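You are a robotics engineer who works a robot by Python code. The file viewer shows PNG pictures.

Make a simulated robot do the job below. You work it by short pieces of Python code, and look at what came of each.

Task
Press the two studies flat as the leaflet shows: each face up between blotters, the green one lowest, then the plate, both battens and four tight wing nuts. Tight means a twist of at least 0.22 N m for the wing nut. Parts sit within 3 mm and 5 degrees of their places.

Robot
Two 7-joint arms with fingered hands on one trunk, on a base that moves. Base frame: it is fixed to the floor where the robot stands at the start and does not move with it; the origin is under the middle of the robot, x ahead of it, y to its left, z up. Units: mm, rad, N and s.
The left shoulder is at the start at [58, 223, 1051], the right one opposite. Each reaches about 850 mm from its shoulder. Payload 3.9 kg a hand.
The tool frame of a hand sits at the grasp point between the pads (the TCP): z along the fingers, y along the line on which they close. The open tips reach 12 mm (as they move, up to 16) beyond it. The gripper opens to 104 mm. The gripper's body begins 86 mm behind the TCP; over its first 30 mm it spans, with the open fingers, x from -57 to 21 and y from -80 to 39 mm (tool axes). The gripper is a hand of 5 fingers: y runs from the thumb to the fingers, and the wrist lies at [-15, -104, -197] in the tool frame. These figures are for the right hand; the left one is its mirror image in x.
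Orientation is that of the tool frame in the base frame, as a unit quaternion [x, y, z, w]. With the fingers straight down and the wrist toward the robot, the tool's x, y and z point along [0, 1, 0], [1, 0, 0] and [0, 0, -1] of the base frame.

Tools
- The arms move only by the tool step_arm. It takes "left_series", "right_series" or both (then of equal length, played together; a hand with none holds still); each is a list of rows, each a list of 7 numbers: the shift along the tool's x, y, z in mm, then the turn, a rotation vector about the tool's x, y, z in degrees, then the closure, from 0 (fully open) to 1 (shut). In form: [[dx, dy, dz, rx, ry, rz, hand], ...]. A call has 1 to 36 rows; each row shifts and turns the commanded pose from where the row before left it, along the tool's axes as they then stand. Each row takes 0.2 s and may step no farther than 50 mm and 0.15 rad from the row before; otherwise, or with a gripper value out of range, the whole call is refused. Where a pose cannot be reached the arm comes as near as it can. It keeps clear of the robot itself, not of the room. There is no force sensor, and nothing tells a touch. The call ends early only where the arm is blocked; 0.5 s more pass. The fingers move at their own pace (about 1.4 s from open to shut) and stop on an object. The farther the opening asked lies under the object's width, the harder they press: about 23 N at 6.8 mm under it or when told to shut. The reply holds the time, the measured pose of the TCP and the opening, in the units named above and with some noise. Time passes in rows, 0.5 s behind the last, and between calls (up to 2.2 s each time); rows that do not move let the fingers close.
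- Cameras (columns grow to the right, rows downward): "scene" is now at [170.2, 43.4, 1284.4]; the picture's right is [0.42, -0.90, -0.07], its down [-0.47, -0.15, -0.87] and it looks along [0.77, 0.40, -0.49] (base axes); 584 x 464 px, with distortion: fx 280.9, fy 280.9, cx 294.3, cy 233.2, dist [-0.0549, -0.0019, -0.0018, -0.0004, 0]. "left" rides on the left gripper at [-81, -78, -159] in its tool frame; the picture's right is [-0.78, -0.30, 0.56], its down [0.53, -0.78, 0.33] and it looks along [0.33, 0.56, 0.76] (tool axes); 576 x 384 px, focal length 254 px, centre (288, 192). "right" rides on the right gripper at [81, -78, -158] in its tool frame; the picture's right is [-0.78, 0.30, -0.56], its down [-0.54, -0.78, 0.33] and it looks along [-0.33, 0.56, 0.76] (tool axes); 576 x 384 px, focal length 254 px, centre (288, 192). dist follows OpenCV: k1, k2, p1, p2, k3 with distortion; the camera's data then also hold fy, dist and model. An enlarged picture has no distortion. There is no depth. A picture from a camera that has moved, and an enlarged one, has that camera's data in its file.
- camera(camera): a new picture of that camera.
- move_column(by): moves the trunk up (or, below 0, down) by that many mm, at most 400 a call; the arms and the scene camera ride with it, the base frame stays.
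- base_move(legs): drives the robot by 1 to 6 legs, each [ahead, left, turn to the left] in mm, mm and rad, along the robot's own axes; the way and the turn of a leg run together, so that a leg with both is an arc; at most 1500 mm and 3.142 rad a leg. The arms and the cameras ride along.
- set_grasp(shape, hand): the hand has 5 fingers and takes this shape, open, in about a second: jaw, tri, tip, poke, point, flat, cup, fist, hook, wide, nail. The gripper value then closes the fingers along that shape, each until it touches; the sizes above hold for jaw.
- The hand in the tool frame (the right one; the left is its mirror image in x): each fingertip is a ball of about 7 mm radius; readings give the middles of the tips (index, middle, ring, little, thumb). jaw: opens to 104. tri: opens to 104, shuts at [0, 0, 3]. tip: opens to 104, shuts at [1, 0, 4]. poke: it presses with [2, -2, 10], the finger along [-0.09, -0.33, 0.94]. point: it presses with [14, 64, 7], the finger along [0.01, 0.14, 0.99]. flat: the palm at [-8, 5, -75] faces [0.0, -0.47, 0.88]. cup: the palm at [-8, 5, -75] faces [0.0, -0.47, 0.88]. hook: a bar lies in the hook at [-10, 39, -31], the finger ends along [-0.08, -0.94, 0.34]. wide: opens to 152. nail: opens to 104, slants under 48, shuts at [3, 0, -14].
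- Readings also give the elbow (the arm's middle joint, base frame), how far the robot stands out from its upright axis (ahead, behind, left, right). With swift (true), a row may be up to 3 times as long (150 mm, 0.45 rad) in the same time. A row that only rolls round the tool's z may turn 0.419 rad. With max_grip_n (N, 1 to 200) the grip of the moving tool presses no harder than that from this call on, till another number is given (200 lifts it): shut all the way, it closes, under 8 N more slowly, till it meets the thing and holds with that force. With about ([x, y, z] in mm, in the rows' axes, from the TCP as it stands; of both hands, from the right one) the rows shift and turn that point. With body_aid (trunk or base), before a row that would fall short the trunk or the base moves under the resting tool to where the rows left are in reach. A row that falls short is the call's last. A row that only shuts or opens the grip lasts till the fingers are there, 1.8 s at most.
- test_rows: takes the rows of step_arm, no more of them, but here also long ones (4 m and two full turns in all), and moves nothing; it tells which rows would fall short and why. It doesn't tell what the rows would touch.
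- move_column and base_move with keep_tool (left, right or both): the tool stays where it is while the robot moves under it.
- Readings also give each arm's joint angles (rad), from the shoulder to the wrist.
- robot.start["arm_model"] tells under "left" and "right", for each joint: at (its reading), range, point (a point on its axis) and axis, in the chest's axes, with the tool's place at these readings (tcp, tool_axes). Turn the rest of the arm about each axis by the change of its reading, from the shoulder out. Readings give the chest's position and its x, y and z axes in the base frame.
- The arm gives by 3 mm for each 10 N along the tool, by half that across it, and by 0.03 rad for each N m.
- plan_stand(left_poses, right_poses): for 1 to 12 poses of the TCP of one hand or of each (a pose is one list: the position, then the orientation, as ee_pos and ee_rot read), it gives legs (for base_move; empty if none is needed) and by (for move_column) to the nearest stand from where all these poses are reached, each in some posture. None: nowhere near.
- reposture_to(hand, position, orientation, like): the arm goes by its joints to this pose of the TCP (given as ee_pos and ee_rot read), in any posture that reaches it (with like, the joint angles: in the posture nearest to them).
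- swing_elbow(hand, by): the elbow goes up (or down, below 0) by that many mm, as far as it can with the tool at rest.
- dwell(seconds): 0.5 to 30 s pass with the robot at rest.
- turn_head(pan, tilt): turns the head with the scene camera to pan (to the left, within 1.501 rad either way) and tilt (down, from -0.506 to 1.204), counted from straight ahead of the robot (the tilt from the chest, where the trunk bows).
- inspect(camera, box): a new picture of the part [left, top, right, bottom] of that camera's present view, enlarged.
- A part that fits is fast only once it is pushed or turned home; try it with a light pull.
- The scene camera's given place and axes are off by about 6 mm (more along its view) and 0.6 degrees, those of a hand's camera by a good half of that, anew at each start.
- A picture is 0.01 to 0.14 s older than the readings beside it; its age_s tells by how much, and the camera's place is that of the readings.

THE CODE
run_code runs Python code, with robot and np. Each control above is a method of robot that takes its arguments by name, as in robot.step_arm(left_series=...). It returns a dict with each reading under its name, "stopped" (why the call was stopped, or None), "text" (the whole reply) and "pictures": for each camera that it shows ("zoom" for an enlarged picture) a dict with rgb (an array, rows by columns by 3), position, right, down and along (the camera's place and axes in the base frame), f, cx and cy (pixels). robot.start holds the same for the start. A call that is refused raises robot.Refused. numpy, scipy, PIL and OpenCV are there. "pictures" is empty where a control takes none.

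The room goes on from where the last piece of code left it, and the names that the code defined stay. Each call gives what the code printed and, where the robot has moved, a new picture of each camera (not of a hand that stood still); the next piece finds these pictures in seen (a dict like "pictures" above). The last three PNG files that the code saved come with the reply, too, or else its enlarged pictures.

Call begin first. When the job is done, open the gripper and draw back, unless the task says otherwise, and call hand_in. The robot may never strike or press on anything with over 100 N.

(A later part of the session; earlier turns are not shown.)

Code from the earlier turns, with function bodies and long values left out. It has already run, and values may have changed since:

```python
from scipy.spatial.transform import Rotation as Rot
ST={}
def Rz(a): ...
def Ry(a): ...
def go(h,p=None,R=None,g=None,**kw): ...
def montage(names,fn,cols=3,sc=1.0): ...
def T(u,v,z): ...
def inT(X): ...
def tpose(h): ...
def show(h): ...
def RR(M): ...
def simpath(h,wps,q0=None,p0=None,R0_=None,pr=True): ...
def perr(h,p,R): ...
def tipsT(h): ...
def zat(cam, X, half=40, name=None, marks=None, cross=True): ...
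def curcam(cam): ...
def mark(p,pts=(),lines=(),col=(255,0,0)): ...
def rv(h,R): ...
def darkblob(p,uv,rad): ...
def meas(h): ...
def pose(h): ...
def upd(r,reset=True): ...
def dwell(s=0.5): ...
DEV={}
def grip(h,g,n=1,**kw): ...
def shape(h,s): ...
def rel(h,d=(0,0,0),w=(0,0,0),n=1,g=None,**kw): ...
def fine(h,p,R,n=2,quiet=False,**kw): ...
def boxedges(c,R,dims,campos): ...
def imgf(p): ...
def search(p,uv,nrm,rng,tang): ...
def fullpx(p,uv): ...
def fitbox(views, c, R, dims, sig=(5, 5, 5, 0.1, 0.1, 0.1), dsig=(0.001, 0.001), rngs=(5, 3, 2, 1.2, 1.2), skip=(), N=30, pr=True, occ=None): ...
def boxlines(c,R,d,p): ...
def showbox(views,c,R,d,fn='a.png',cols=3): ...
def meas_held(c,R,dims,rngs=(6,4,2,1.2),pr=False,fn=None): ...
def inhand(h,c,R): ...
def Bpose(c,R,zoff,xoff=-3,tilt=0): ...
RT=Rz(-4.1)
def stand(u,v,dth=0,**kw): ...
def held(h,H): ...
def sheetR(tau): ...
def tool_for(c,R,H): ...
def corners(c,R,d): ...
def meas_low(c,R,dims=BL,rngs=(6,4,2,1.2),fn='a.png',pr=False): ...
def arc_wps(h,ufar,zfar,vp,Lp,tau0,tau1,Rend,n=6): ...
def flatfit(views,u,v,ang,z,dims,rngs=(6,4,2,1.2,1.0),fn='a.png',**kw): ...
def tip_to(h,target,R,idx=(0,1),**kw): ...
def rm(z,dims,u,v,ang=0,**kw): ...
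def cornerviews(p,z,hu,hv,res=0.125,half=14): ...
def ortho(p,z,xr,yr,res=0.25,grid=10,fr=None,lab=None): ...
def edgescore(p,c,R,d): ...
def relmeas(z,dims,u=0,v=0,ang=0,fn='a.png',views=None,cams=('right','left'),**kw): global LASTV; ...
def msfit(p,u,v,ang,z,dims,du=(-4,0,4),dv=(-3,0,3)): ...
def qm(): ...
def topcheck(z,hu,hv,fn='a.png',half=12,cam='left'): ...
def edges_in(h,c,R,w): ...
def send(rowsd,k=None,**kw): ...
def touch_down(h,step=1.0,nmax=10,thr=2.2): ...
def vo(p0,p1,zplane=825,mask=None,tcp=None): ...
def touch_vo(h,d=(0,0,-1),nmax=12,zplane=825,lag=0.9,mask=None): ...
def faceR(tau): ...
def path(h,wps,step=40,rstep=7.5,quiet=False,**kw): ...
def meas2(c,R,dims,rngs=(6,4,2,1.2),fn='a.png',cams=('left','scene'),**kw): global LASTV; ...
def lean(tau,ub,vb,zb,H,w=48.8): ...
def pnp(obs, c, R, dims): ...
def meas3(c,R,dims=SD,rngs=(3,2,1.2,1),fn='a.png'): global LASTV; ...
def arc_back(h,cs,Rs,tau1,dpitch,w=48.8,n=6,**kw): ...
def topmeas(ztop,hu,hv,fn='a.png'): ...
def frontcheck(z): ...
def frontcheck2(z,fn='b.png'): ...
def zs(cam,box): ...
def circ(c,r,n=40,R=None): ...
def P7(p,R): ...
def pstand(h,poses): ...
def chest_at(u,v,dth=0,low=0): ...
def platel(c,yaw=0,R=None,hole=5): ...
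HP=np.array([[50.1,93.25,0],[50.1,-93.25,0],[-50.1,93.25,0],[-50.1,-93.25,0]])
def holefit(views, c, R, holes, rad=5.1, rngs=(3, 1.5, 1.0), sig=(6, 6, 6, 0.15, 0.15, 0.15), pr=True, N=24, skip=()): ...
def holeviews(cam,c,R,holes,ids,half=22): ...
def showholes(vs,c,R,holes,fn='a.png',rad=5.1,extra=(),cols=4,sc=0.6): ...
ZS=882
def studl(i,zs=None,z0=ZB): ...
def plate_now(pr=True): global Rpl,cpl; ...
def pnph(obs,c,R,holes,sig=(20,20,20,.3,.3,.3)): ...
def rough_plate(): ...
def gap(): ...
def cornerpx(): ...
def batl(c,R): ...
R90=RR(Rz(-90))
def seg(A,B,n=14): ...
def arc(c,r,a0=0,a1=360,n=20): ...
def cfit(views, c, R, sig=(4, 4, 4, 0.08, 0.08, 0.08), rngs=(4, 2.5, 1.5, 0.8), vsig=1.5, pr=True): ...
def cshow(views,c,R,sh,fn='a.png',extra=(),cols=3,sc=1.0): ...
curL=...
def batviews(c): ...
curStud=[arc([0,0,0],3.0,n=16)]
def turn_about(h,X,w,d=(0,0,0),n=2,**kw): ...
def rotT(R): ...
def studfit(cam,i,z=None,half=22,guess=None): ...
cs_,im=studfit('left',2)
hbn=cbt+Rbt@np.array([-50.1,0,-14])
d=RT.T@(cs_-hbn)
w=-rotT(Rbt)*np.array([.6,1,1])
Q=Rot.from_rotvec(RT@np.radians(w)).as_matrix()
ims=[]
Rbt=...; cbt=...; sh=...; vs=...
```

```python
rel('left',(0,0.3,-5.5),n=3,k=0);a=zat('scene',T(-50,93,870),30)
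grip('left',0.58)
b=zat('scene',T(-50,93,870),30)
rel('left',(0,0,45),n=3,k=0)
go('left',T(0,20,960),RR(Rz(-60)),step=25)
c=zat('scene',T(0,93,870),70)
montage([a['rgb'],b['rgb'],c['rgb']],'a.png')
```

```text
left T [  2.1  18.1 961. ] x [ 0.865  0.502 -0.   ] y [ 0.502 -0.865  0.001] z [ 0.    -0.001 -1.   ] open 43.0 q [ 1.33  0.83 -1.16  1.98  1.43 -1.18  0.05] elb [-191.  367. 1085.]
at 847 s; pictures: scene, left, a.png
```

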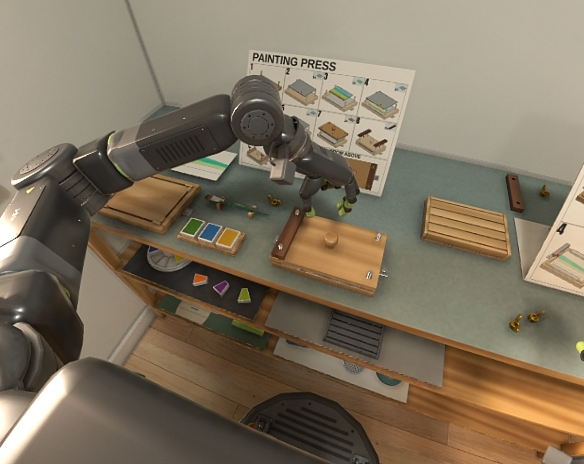

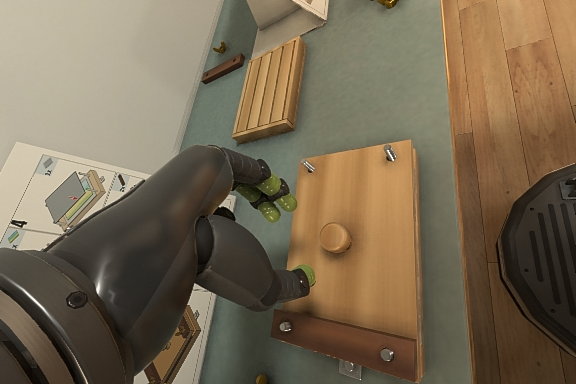

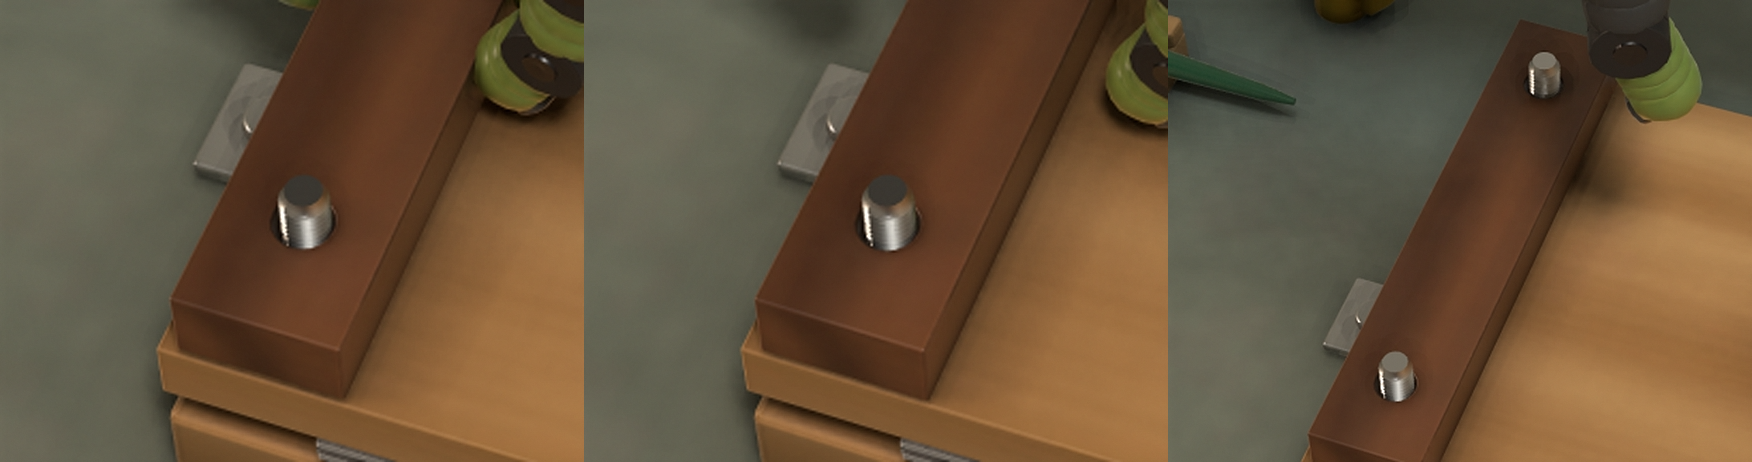

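```python
ims=[]
for i in range(4):
    c,im=studfit('left',i);ims.append(im);print(i,inT(c).round(2),inT(curcam('left')['position']).round())
    zat('left',T(*HP[i][:2],877),22,'st%db'%i)
montage(ims,'a.png',cols=4,sc=.6)
stand(-412,-380,0)
go('left',T(170,-290,960),RR(Rz(-60)),step=30)
upd(robot.base_move(legs=[[0.,0.,float(np.radians(-55))]],keep_tool='left'));show('left');show('right')
upd(robot.move_column(by=-85,keep_tool='left'));show('left');show('right');print(ST['trunk travel left (down, up)'],inT([*ST['robot x, y, heading'][:2],0]))
upd(robot.turn_head(pan=0.9,tilt=0.55),False)
```

```text
0 [ 50.85  93.7  882.  ] [-107.   45. 1120.]
1 [ 51.04 -92.54 882.  ] [-107.   45. 1120.]
2 [-49.27  93.68 882.  ] [-107.   45. 1120.]
3 [-49.14 -92.58 882.  ] [-107.   45. 1120.]
base [680.4, 243.6, -0.079] chest [664.2, 243.5, 1148.6]
T stand [-410.4 -383.7    0. ]
left T [ 169.3 -290.9  961. ] x [ 0.867  0.499 -0.003] y [ 0.499 -0.867 -0.001] z [-0.003 -0.001 -1.   ] open 43.0 q [ 1.4   0.55 -1.14  1.36  1.51 -1.21 -0.33] elb [-103.   -9. 1087.]
left T [ 171.3 -297.3  960.3] x [ 0.874  0.486 -0.001] y [ 0.486 -0.874  0.006] z [ 0.002 -0.006 -1.   ] open 43.0 q [ 1.2   2.23 -1.36  2.08  1.95 -0.7  -0.34] elb [ -76.    5. 1230.]
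right T [-498.5 -863.6  981.7] x [0.832 0.555 0.007] y [ 0.196 -0.305  0.932] z [ 0.519 -0.774 -0.362] open 92.0 q [-0.82  0.61  0.37  2.45 -1.68 -0.34  2.32] elb [-850. -478.  961.]
left T [ 171.9 -298.5  958.7] x [ 0.874  0.486 -0.001] y [ 0.486 -0.874  0.006] z [ 0.002 -0.006 -1.   ] open 43.0 q [ 1.3   2.36 -1.11  2.05  2.14 -0.94 -0.39] elb [-102.   -9. 1157.]
right T [-498.8 -863.2  897. ] x [0.832 0.555 0.007] y [ 0.196 -0.305  0.932] z [ 0.519 -0.774 -0.362] open 92.0 q [-0.91  0.66  0.42  2.5  -1.78 -0.48  2.45] elb [-860. -494.  918.]
[-178.0, 214.0] [-413.226 -383.958    0.   ]
at 863 s; pictures: scene, right, left, a.png
```

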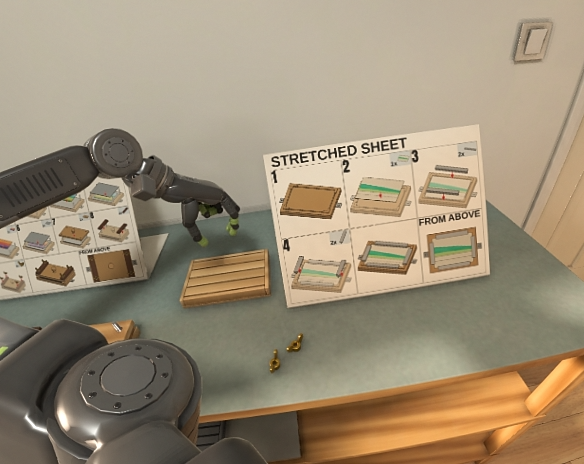

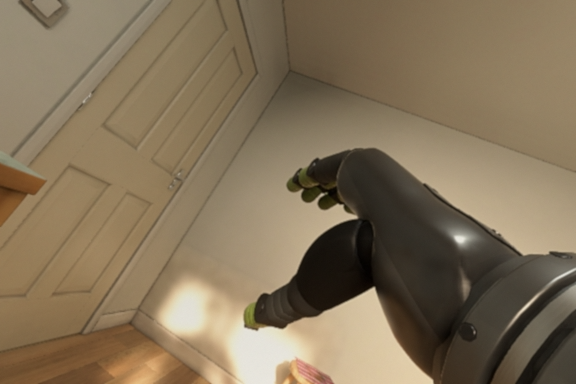

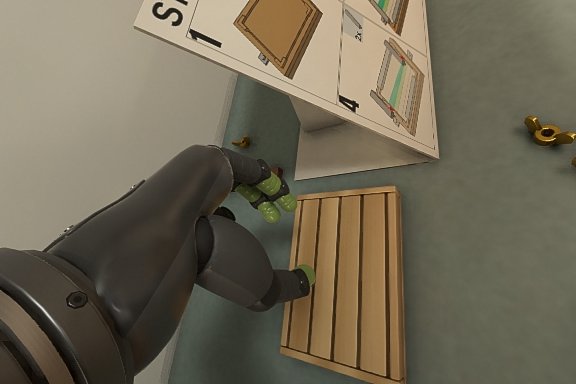

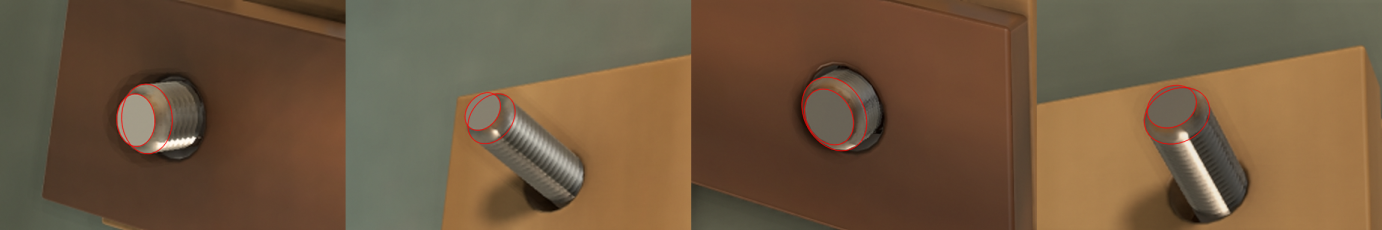

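```python
wps=[(T(300,-300,950),RR(Rz(-70))),(T(360,-350,930),RR(Rz(-85))),(T(362.5,-423.7,895),R90)]
simpath('left',wps+[(T(362.5,-423.7,833),R90),(T(388,-505,870),R90),(T(388,-505,833),R90)])
path('left',wps,step=25,rstep=5)
cb=T(362.5,-423.7,833)
vs=[zat('left',cb,100),zat('scene',cb,100),zat('left',T(388.4,-505.5,830),35,'n4_l1')]
montage([mark(v,lines=batl(cb,RT)) for v in vs],'a.png')
```

```text
[ 300. -300.  950.] err 0.0 mg 0.39 [ 1.54  1.9  -1.18  1.45  2.   -1.28 -0.68] wr [ 278. -197. 1147.] el [  17.  -59. 1080.]
[ 360. -350.  930.] err 0.0 mg 0.53 [ 1.54  1.55 -1.1   0.99  1.97 -1.47 -1.03] wr [ 366. -245. 1127.] el [  87. -145. 1061.]
[ 363. -424.  895.] err 0.0 mg 0.57 [ 1.46  1.39 -1.07  0.95  1.95 -1.41 -1.06] wr [ 377. -319. 1092.] el [ 108. -189. 1046.]
[ 363. -424.  833.] err 0.0 mg 0.74 [ 1.26  1.39 -1.05  0.95  2.05 -1.27 -1.14] wr [ 377. -319. 1030.] el [ 105. -186. 1032.]
[ 388. -505.  870.] err 0.0 mg 0.58 [ 1.49  1.09 -0.95  0.64  1.75 -1.42 -1.1 ] wr [ 403. -401. 1067.] el [ 126. -282. 1030.]
[ 388. -505.  833.] err 0.0 mg 0.60 [ 1.39  1.08 -0.9   0.63  1.77 -1.37 -1.14] wr [ 403. -401. 1030.] el [ 125. -282. 1013.]
left T [ 360.6 -423.4  895.8] x [ 1. -0. -0.] y [-0. -1. -0.] z [ 0. -0. -1.] open 43.0 q [ 1.26  1.4  -0.8   1.    1.89 -1.44 -1.02] elb [ 108. -189. 1035.]
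at 866 s; pictures: scene, left, a.png
```

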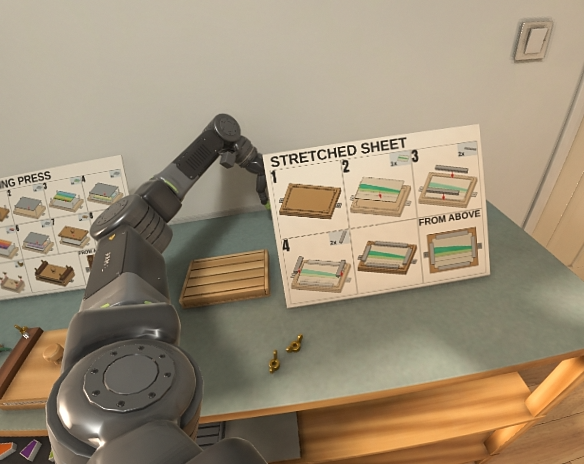

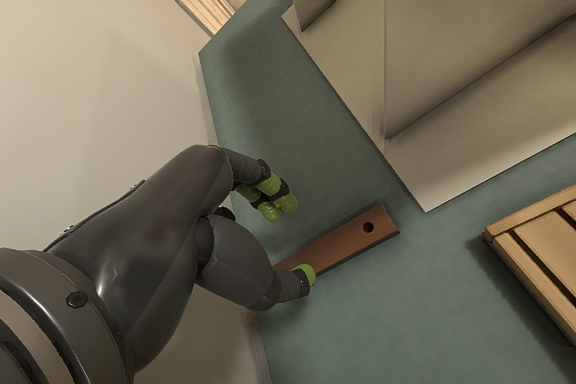

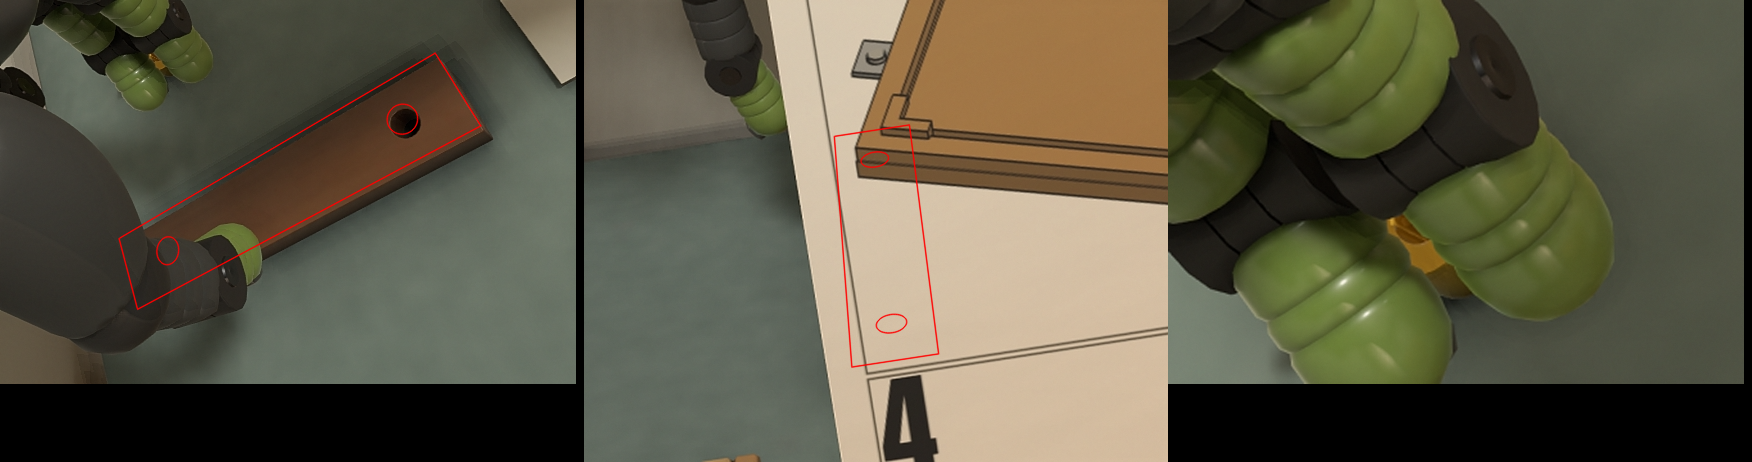

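```python
go('left',T(362.5,-423,855),R90,step=12)
vs=[(zat('left',cb+RT@np.array([-30,0,0]),60),curL,0)]
cbt,Rbt,sh=cfit(vs,cb,RT,sig=(3,3,1,.002,.002,.03))
u,v,_=inT(cbt)
Rg=RR(Rz(-90+rotT(Rbt)[2]))
go('left',T(u,v,838),Rg,step=6)
go('left',T(u,v,833),Rg,step=2);print(DEV['left'][0])
a=zat('left',cbt,60)
montage([mark(vs[0][0],lines=[L@Rbt.T+cbt for L,_ in curL]),a['rgb']],'a.png')
```

```text
left T [ 362.7 -423.1  855.1] x [ 1. -0. -0.] y [-0. -1. -0.] z [ 0. -0. -1.] open 43.0 q [ 1.15  1.4  -0.82  0.99  1.96 -1.34 -1.08] elb [ 110. -187. 1029.]
c [ 362.52 -423.78  831.84] rot [-0.03 -0.01  0.02] shifts [] 
  res [(0, 0, 20, 20), (0, 1, 14, 14), (0, 2, 14, 14), (0, 3, 14, 14), (0, 4, 1, 6), (0, 5, 4, 4)]
left T [ 362.5 -424.3  837.9] x [ 1.  0. -0.] y [ 0. -1. -0.] z [ 0. -0. -1.] open 43.0 q [ 1.1   1.4  -0.82  0.99  1.98 -1.3  -1.1 ] elb [ 104. -185. 1023.]
left T [ 362.3 -423.5  832.5] x [ 1.  0. -0.] y [ 0. -1. -0.] z [ 0. -0. -1.] open 43.0 q [ 1.09  1.4  -0.82  0.98  1.99 -1.29 -1.11] elb [ 106. -185. 1025.]
[-0.677  0.837 -1.6  ]
at 870 s; pictures: scene, left, a.png
```

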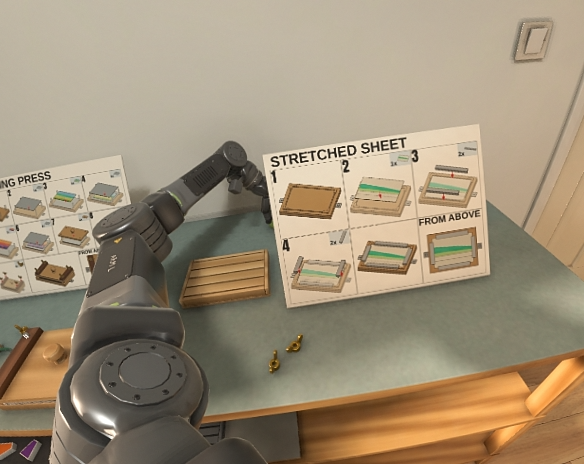

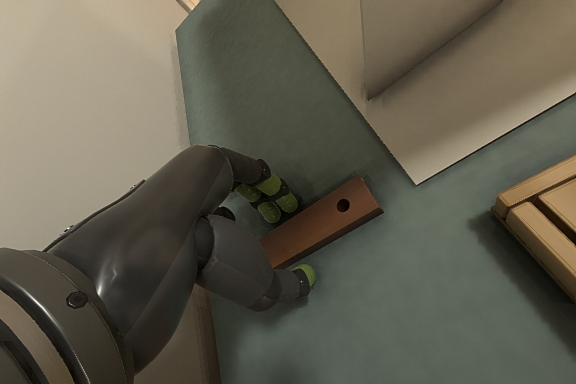

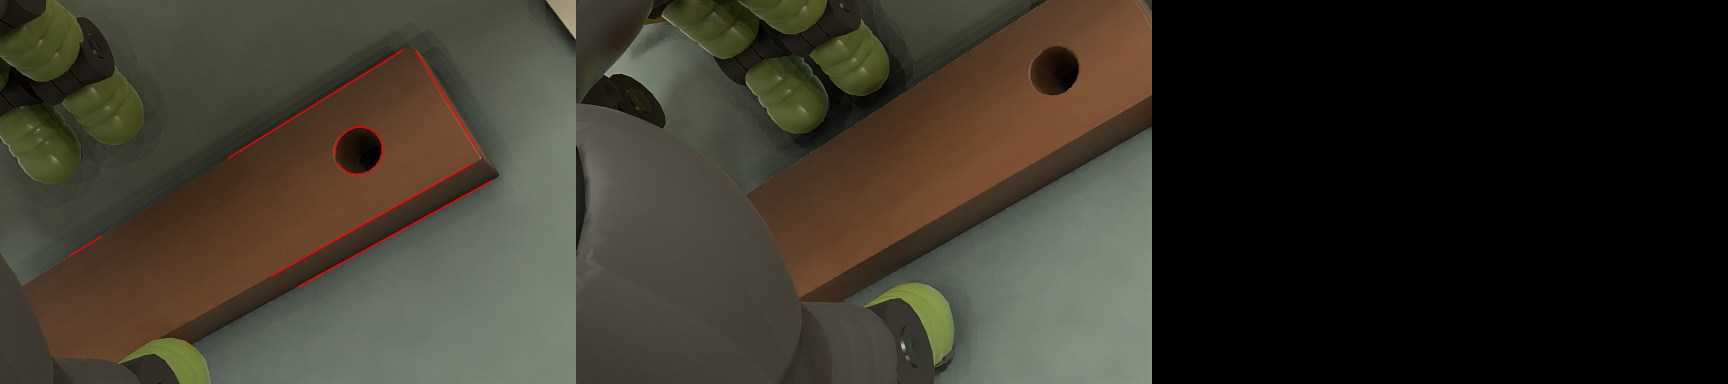

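```python
rel('left',(0,0,-0.8),k=0)
grip('left',0.78);dwell(0.5)
HBL=inhand('left',cbt,Rbt)
rel('left',(0,0,20),n=5,k=0);show('left')
cbt,Rbt=held('left',HBL)
vs=[(zat('left',cbt+RT@np.array([-30,0,0]),60),curL,0)]
cbt,Rbt,sh=cfit(vs,cbt,Rbt,sig=(3,3,2,.04,.04,.04));print(inT(held('left',HBL)[0]))
cshow(vs,cbt,Rbt,sh)
if ST['left_opening']>22 and np.linalg.norm(cbt-held('left',HBL)[0])<5:
    path('left',[(T(362,-415,900),R90),(T(350,-340,930),RR(Rz(-85)))],step=15)
    zat('left',T(388.4,-505.5,830),35,'n4_l2')
    path('left',[(T(290,-295,950),RR(Rz(-75))),(T(170,-280,960),RR(Rz(-70)))],step=22)
```

```text
left T [ 362.3 -423.5  851.7] x [ 1.  0. -0.] y [ 0. -1. -0.] z [ 0. -0. -1.] open 21.9 q [ 1.13  1.4  -0.8   0.99  1.95 -1.34 -1.08] elb [ 107. -187. 1027.]
c [ 362.65 -422.56  851.55] rot [-0.06 -0.06 -1.35] shifts [] 
  res [(0, 0, 20, 20), (0, 1, 14, 14), (0, 2, 14, 14), (0, 3, 14, 14), (0, 4, 5, 5), (0, 5, 4, 4)]
[ 362.522 -423.779  851.838]
at 873 s; pictures: scene, left, a.png
```

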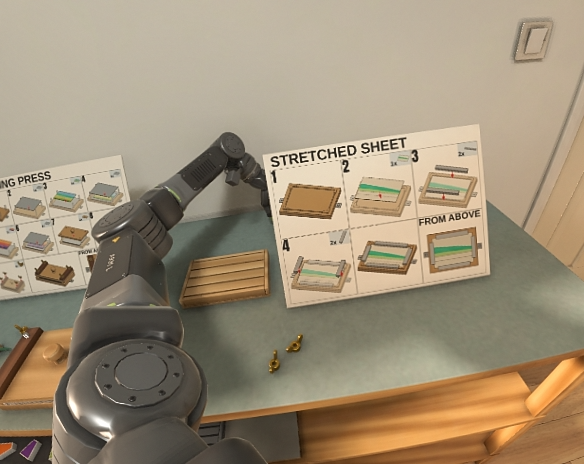

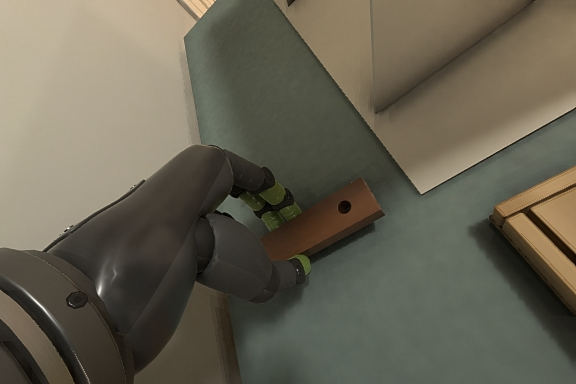

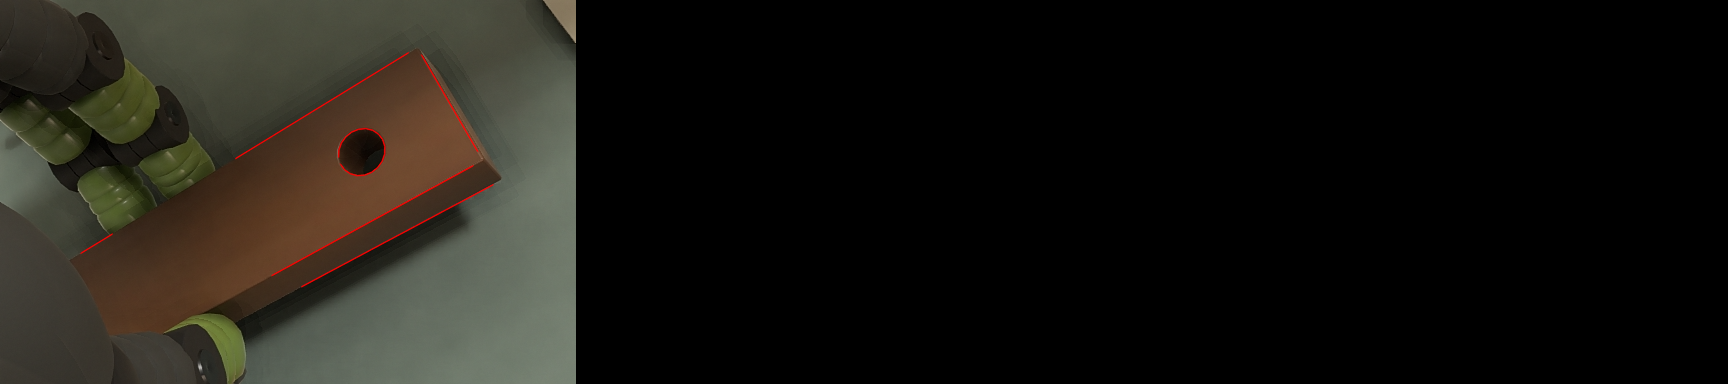

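```python
print(np.array(ST['left_fingertips'])[[0,1,4]].tolist())
dwell(1);print(ST['left_opening'],np.array(ST['left_fingertips'])[[0,1,4]].tolist())
HBL=inhand('left',cbt,Rbt)
path('left',[(T(362,-415,890),R90),(T(350,-340,915),RR(Rz(-85)))],step=12)
zat('left',T(388.4,-505.5,830),35,'n4_l2')
path('left',[(T(290,-295,930),RR(Rz(-75))),(T(170,-280,940),RR(Rz(-70)))],step=18)
cbt,Rbt=held('left',HBL)
vs=[(zat('left',cbt+Rbt@np.array([-30,0,0]),60),curL,0)]
cbt,Rbt,sh=cfit(vs,cbt,Rbt,sig=(3,3,2,.04,.04,.04));print(inT(held('left',HBL)[0]))
montage([mark(vs[0][0],lines=[L@Rbt.T+cbt for L,_ in curL]),'n4_l2'],'a.png')
```

```text
[[-8.8, 18.3, 4.8], [9.5, 18.6, 3.3], [-0.7, -20.8, 2.7]]
23.1 [[-9.3, 18.2, 3.7], [7.7, 20.2, 3.8], [-0.7, -20.8, 2.7]]
left T [ 349.9 -339.4  917. ] x [0.996 0.09  0.001] y [ 0.09  -0.996  0.   ] z [ 0.001  0.    -1.   ] open 24.9 q [ 1.1   1.65 -0.81  1.1   2.11 -1.37 -1.05] elb [  75. -124. 1075.]
left T [ 171.  -280.3  939.5] x [ 0.941  0.338 -0.002] y [ 0.338 -0.941  0.003] z [-0.001 -0.003 -1.   ] open 24.9 q [ 1.25  2.38 -1.18  1.98  2.33 -0.96 -0.74] elb [-101.  -17. 1162.]
c [ 170.31 -278.88  939.08] rot [ 0.18 -0.32 20.03] shifts [] 
  res [(0, 0, 18, 19), (0, 1, 14, 14), (0, 2, 13, 13), (0, 3, 14, 14), (0, 4, 3, 6), (0, 5, 4, 4)]
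[ 170.941 -279.326  939.34 ]
at 880 s; pictures: scene, left, a.png
```

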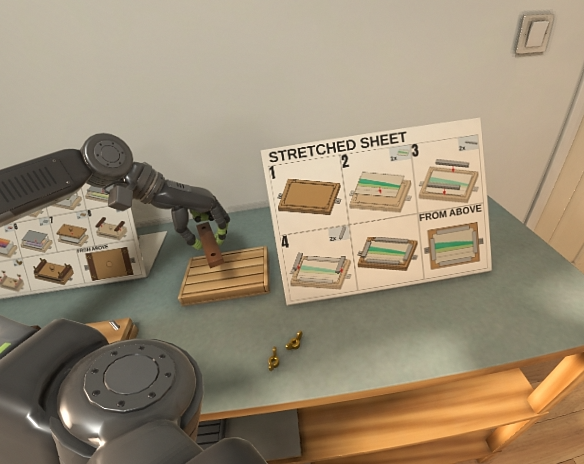

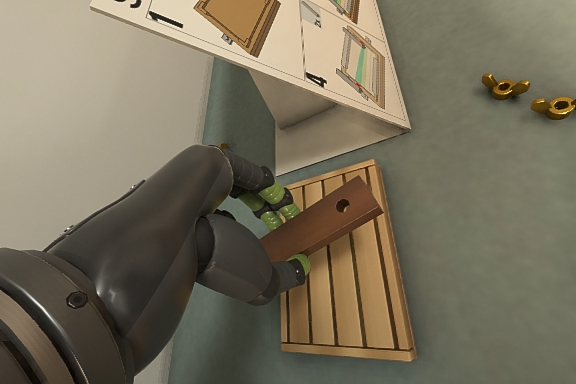

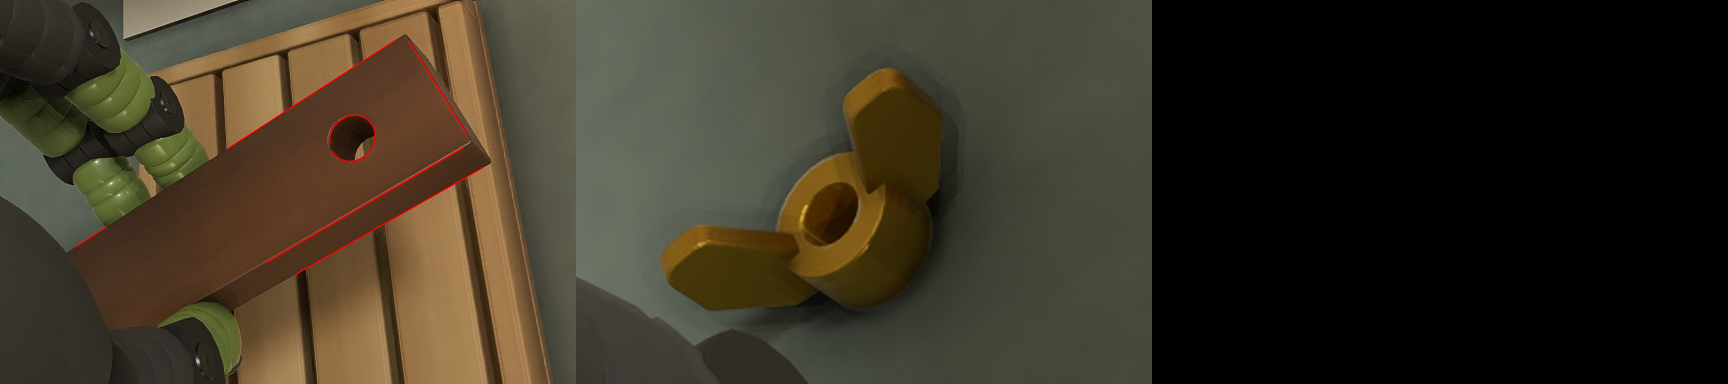

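```python
HBL=inhand('left',cbt,Rbt)
upd(robot.move_column(by=85,keep_tool='left'))
upd(robot.base_move(legs=[[0.,0.,float(np.radians(55))]],keep_tool='left'));show('left');show('right')
go('left',T(35,-220,950),R90,step=22)
stand(-443,-271,0)
upd(robot.turn_head(pan=0.35,tilt=0.85),False)
p,Rh=tool_for(T(0.8,-93.25-20,903),RT,HBL)
go('left',p+[0,0,20],Rh,step=15);go('left',p,Rh,step=8)
cbt,Rbt=held('left',HBL)
vs=batviews(cbt);cbt,Rbt,sh=cfit(vs,cbt,Rbt)
cs_,im=studfit('left',3);print('stud',inT(cs_).round(2),'hole bottom',inT(cbt+Rbt@np.array([-50.1,0,-14])).round(2),tpose('left')[0])
montage([im]+[mark(p,lines=[L@Rbt.T+cbt+sh[g] for L,_ in cur]) for p,cur,g in vs],'a.png')
```

```text
left T [ 173.5 -305.4  940.1] x [ 0.952  0.307 -0.002] y [ 0.307 -0.952 -0.004] z [-0.003  0.004 -1.   ] open 22.9 q [ 1.35  0.55 -1.09  1.28  1.58 -1.26 -0.57] elb [ -82.  -24. 1072.]
right T [ -83.5 -743.5  982.2] x [0.065 0.998 0.006] y [ 0.361 -0.029  0.932] z [ 0.93  -0.058 -0.362] open 92.0 q [-0.83  0.63  0.37  2.45 -1.69 -0.38  2.33] elb [-604. -793.  968.]
left T [  34.9 -220.1  949.5] x [ 1.    -0.002  0.004] y [-0.002 -1.    -0.003] z [ 0.004  0.003 -1.   ] open 23.8 q [ 1.2   0.96 -0.99  1.8   1.81 -1.36 -0.75] elb [-168.   80. 1073.]
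base [657.7, 353.5, -0.07] chest [642.4, 356.3, 1148.6]
T stand [-440.9 -275.7    0. ]
left T [   1.4 -114.2  923.6] x [ 1.    -0.003 -0.007] y [-0.003 -1.     0.004] z [-0.007 -0.004 -1.   ] open 21.8 q [ 1.18  0.85 -1.02  1.74  1.77 -1.35 -0.79] elb [-206.  185. 1057.]
left T [   0.5 -114.6  903.2] x [ 1.    -0.006 -0.007] y [-0.006 -1.     0.005] z [-0.007 -0.005 -1.   ] open 23.1 q [ 1.13  0.85 -1.03  1.74  1.75 -1.32 -0.82] elb [-212.  182. 1045.]
c [   0.27 -112.71  899.77] rot [0.3  1.56 0.32] shifts [array([ 0.4, -1.8,  0.6])] 
  res [(0, 0, 20, 20), (0, 1, 14, 14), (0, 2, 11, 14), (0, 3, 14, 14), (0, 4, 5, 6), (0, 5, 4, 4), (1, 0, 20, 20), (1, 1, 13, 14), (1, 2, 14, 14), (1, 3, 7, 10), (1, 5, 4, 4)]
stud [-49.7  -91.47 882.  ] hole bottom [ -50.19 -112.91  887.13] [   0.46  -114.555  903.243]
at 899 s; pictures: scene, right, left, a.png
```

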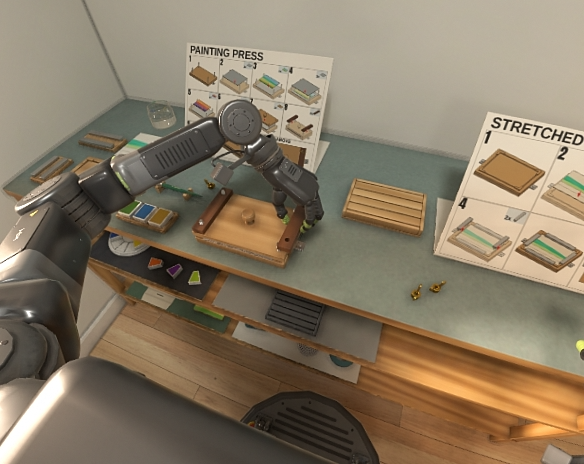

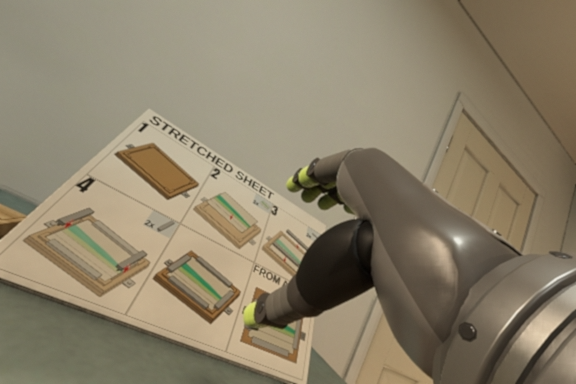

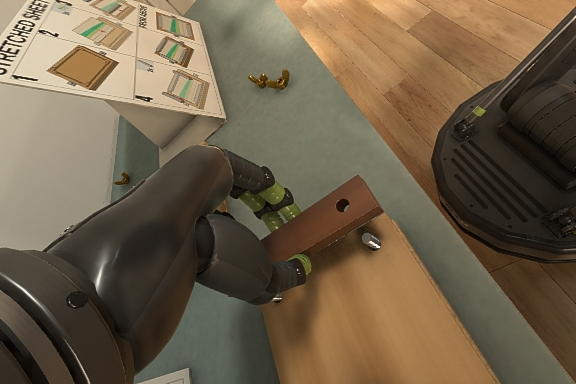

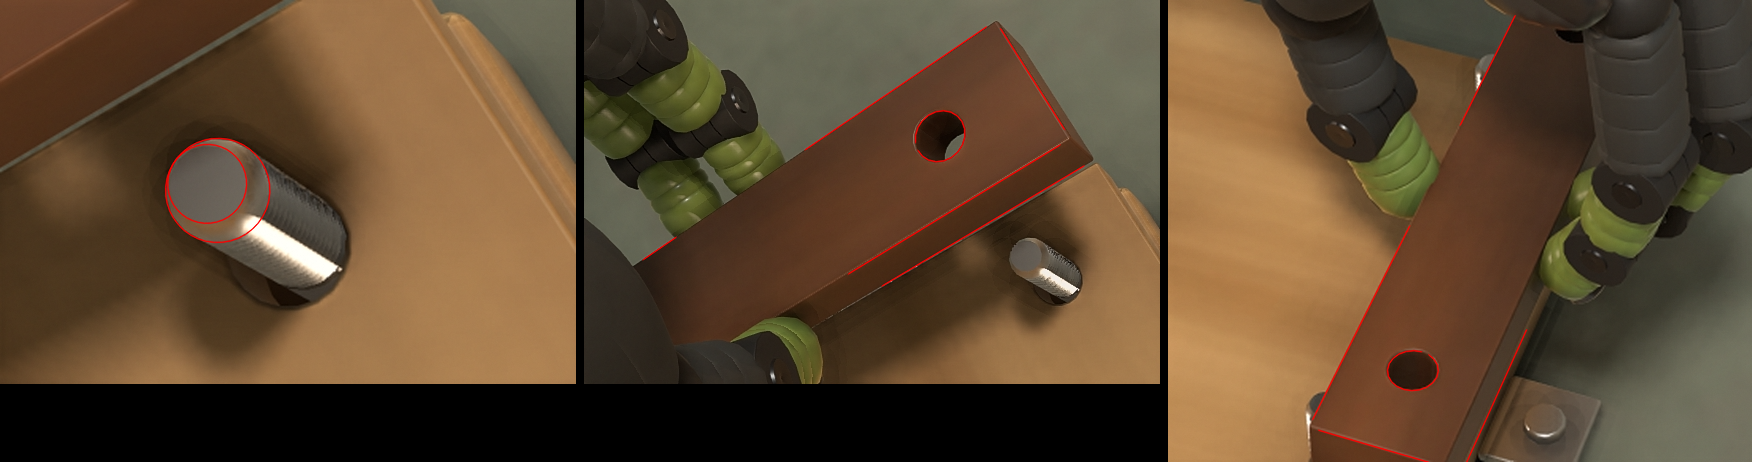

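```python
hbn=cbt+Rbt@np.array([-50.1,0,-14]);d=RT.T@(cs_-hbn);d[2]=0
w=-rotT(Rbt)*np.array([.6,.6,1])
turn_about('left',hbn,w,d);Q=Rot.from_rotvec(RT@np.radians(w)).as_matrix();cbt=hbn+Q@(cbt-hbn)+RT@d;Rbt=Q@Rbt
ims=[]
for dz in(-4,-4,-3,-4,-4):
    rel('left',(0,0,dz),n=2,k=0);cbt=cbt+[0,0,dz]
    vs=batviews(cbt);cbt,Rbt,sh=cfit(vs,cbt,Rbt,rngs=(3,1.5,.8),pr=False);print(inT(cbt).round(1),rotT(Rbt).round(1),tpose('left')[0],DEV['left'][0].round(1))
    ims.append(zat('left',cbt+Rbt@np.array([-50.1,0,-5]),22)['rgb'])
    if np.abs(rotT(Rbt)[:2]).max()>2.8: break
montage(ims+[vs[1][0]['rgb']],'a.png')
```

```text
[  0.7 -91.7 897.7] [ 0.6 -0.2 -1.2] [  0.674 -93.336 900.072] [-0.3  0.1  1. ]
[ -0.2 -93.1 895. ] [-0.4  1.4 -1.2] [  0.674 -93.336 896.072] [0.2 0.1 0.4]
[  0.4 -91.9 891. ] [-0.1  2.  -0.5] [  0.674 -93.336 893.072] [-0.3 -1.3 -0.1]
[  0.9 -91.1 887.6] [ 0.7  3.4 -0.1] [  0.674 -93.336 889.072] [-0.9  1.   0. ]
at 904 s; pictures: scene, left, a.png
```

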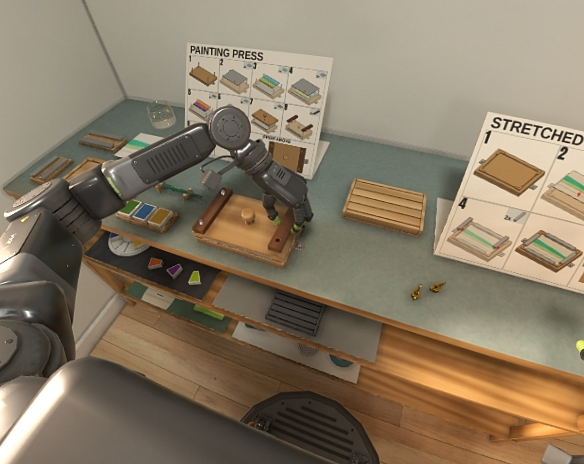

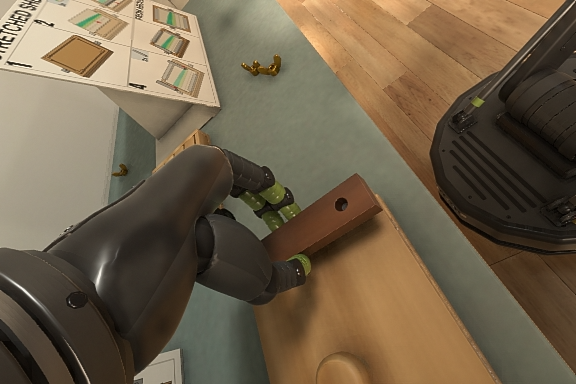

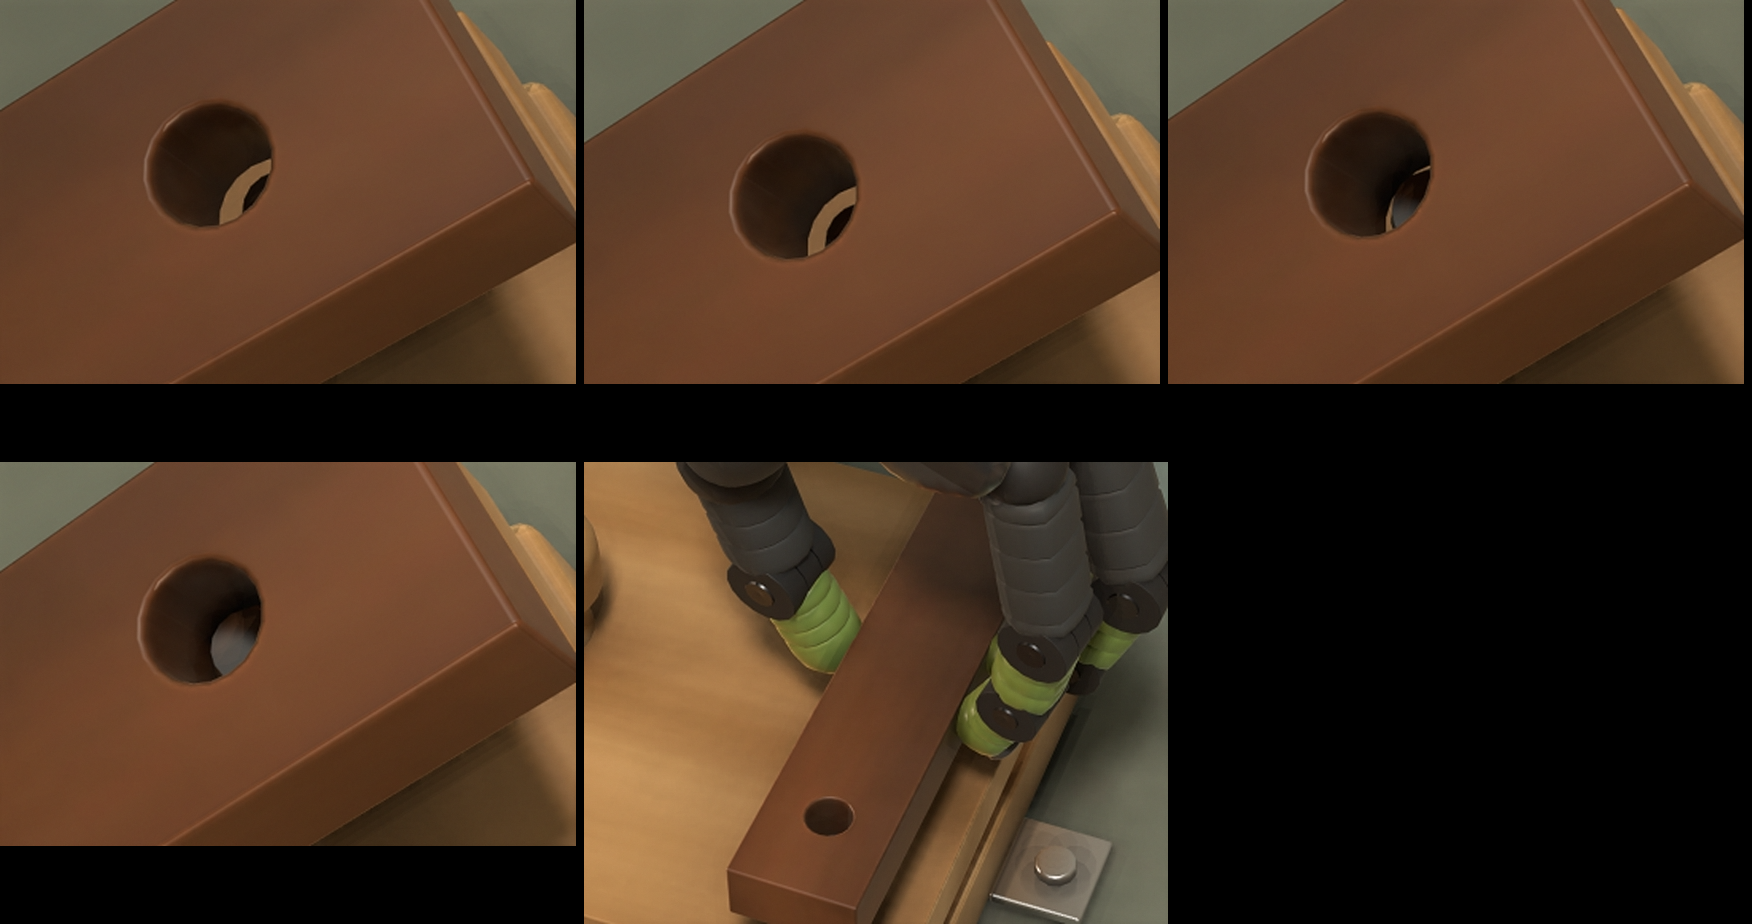

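```python
turn_about('left',cbt,(0,-1.5,0),(-0.5,0,0))
ims=[];Rbt=RT@Ry(2)
for dz in(-4,-4,-3):
    rel('left',(0,0,dz),n=2,k=0);cbt=cbt+[0,0,dz]
    vs=batviews(cbt);cbt,Rbt,sh=cfit(vs,cbt,Rbt,rngs=(3,1.5,.8),pr=False);print(inT(cbt).round(1),rotT(Rbt).round(1),tpose('left')[0],DEV['left'][0].round(1))
    ims.append(zat('left',cbt+Rbt@np.array([-50.1,0,-5]),22)['rgb'])
    if np.abs(rotT(Rbt)[:2]).max()>4.5: break
montage(ims+[vs[1][0]['rgb']],'a.png',cols=4,sc=.8)
```

```text
[  0.1 -91.7 882.6] [-0.3  2.  -0.1] [  0.135 -93.336 885.066] [0.  1.6 0.2]
[  1.1 -92.7 877.2] [-0.3  2.9 -0.1] [  0.135 -93.336 881.066] [-1.1 -0.2 -0.3]
[  1.7 -92.7 875.2] [-0.9  2.  -0.1] [  0.135 -93.336 878.066] [ 2.1  0.7 -1.5]
at 908 s; pictures: scene, left, a.png
```

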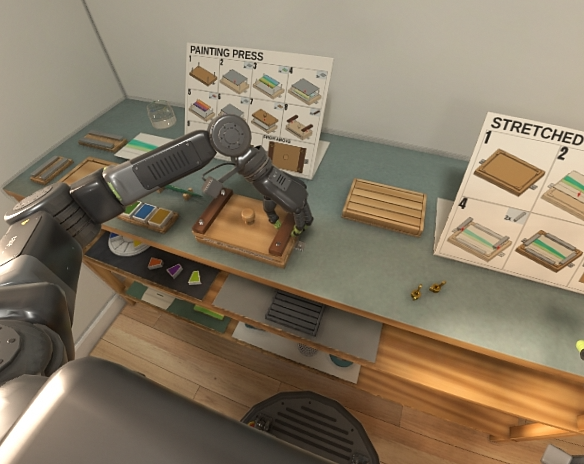

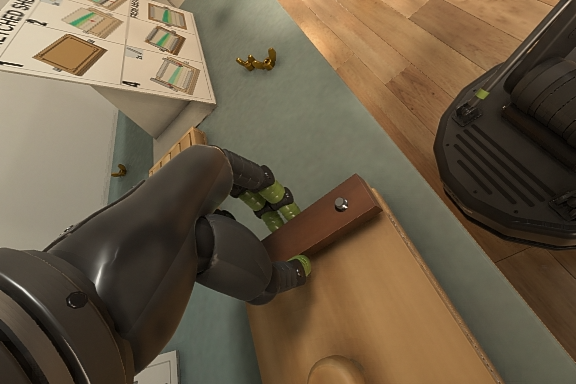

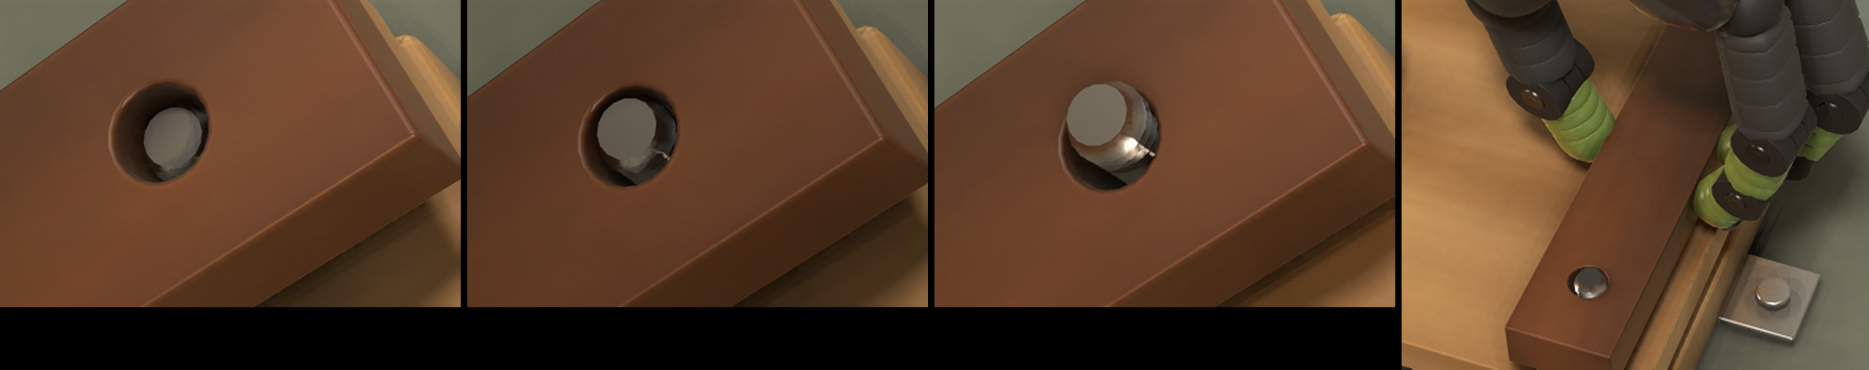

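```python
rel('left',(0,-0.3,-3.2),n=2,k=0)
grip('left',0.58)
rel('left',(0,0,45),n=3,k=0)
go('left',T(0,20,965),RR(Rz(-60)),step=25)
ims=[zat('scene',T(0,-93,870),70)['rgb'],zat('scene',T(0,93,870),70)['rgb'],zat('scene',T(-70,0,855),125)['rgb']]
for i in range(4):
    c,im=studfit('left',i);ims.append(im);print(i,inT(c).round(2))
montage(ims,'a.png',cols=4,sc=.8)
```

```text
left T [ -1.8  19.7 965.6] x [0.865 0.501 0.   ] y [ 0.501 -0.865 -0.001] z [-0.     0.001 -1.   ] open 43.3 q [ 1.11  1.24 -0.89  1.85  1.78 -1.23 -0.52] elb [-303.  254. 1097.]
0 [ 50.13  93.04 882.  ]
1 [ 50.4  -93.95 882.  ]
2 [-50.39  92.95 882.  ]
3 [-50.14 -94.13 882.  ]
at 913 s; pictures: scene, left, a.png
```

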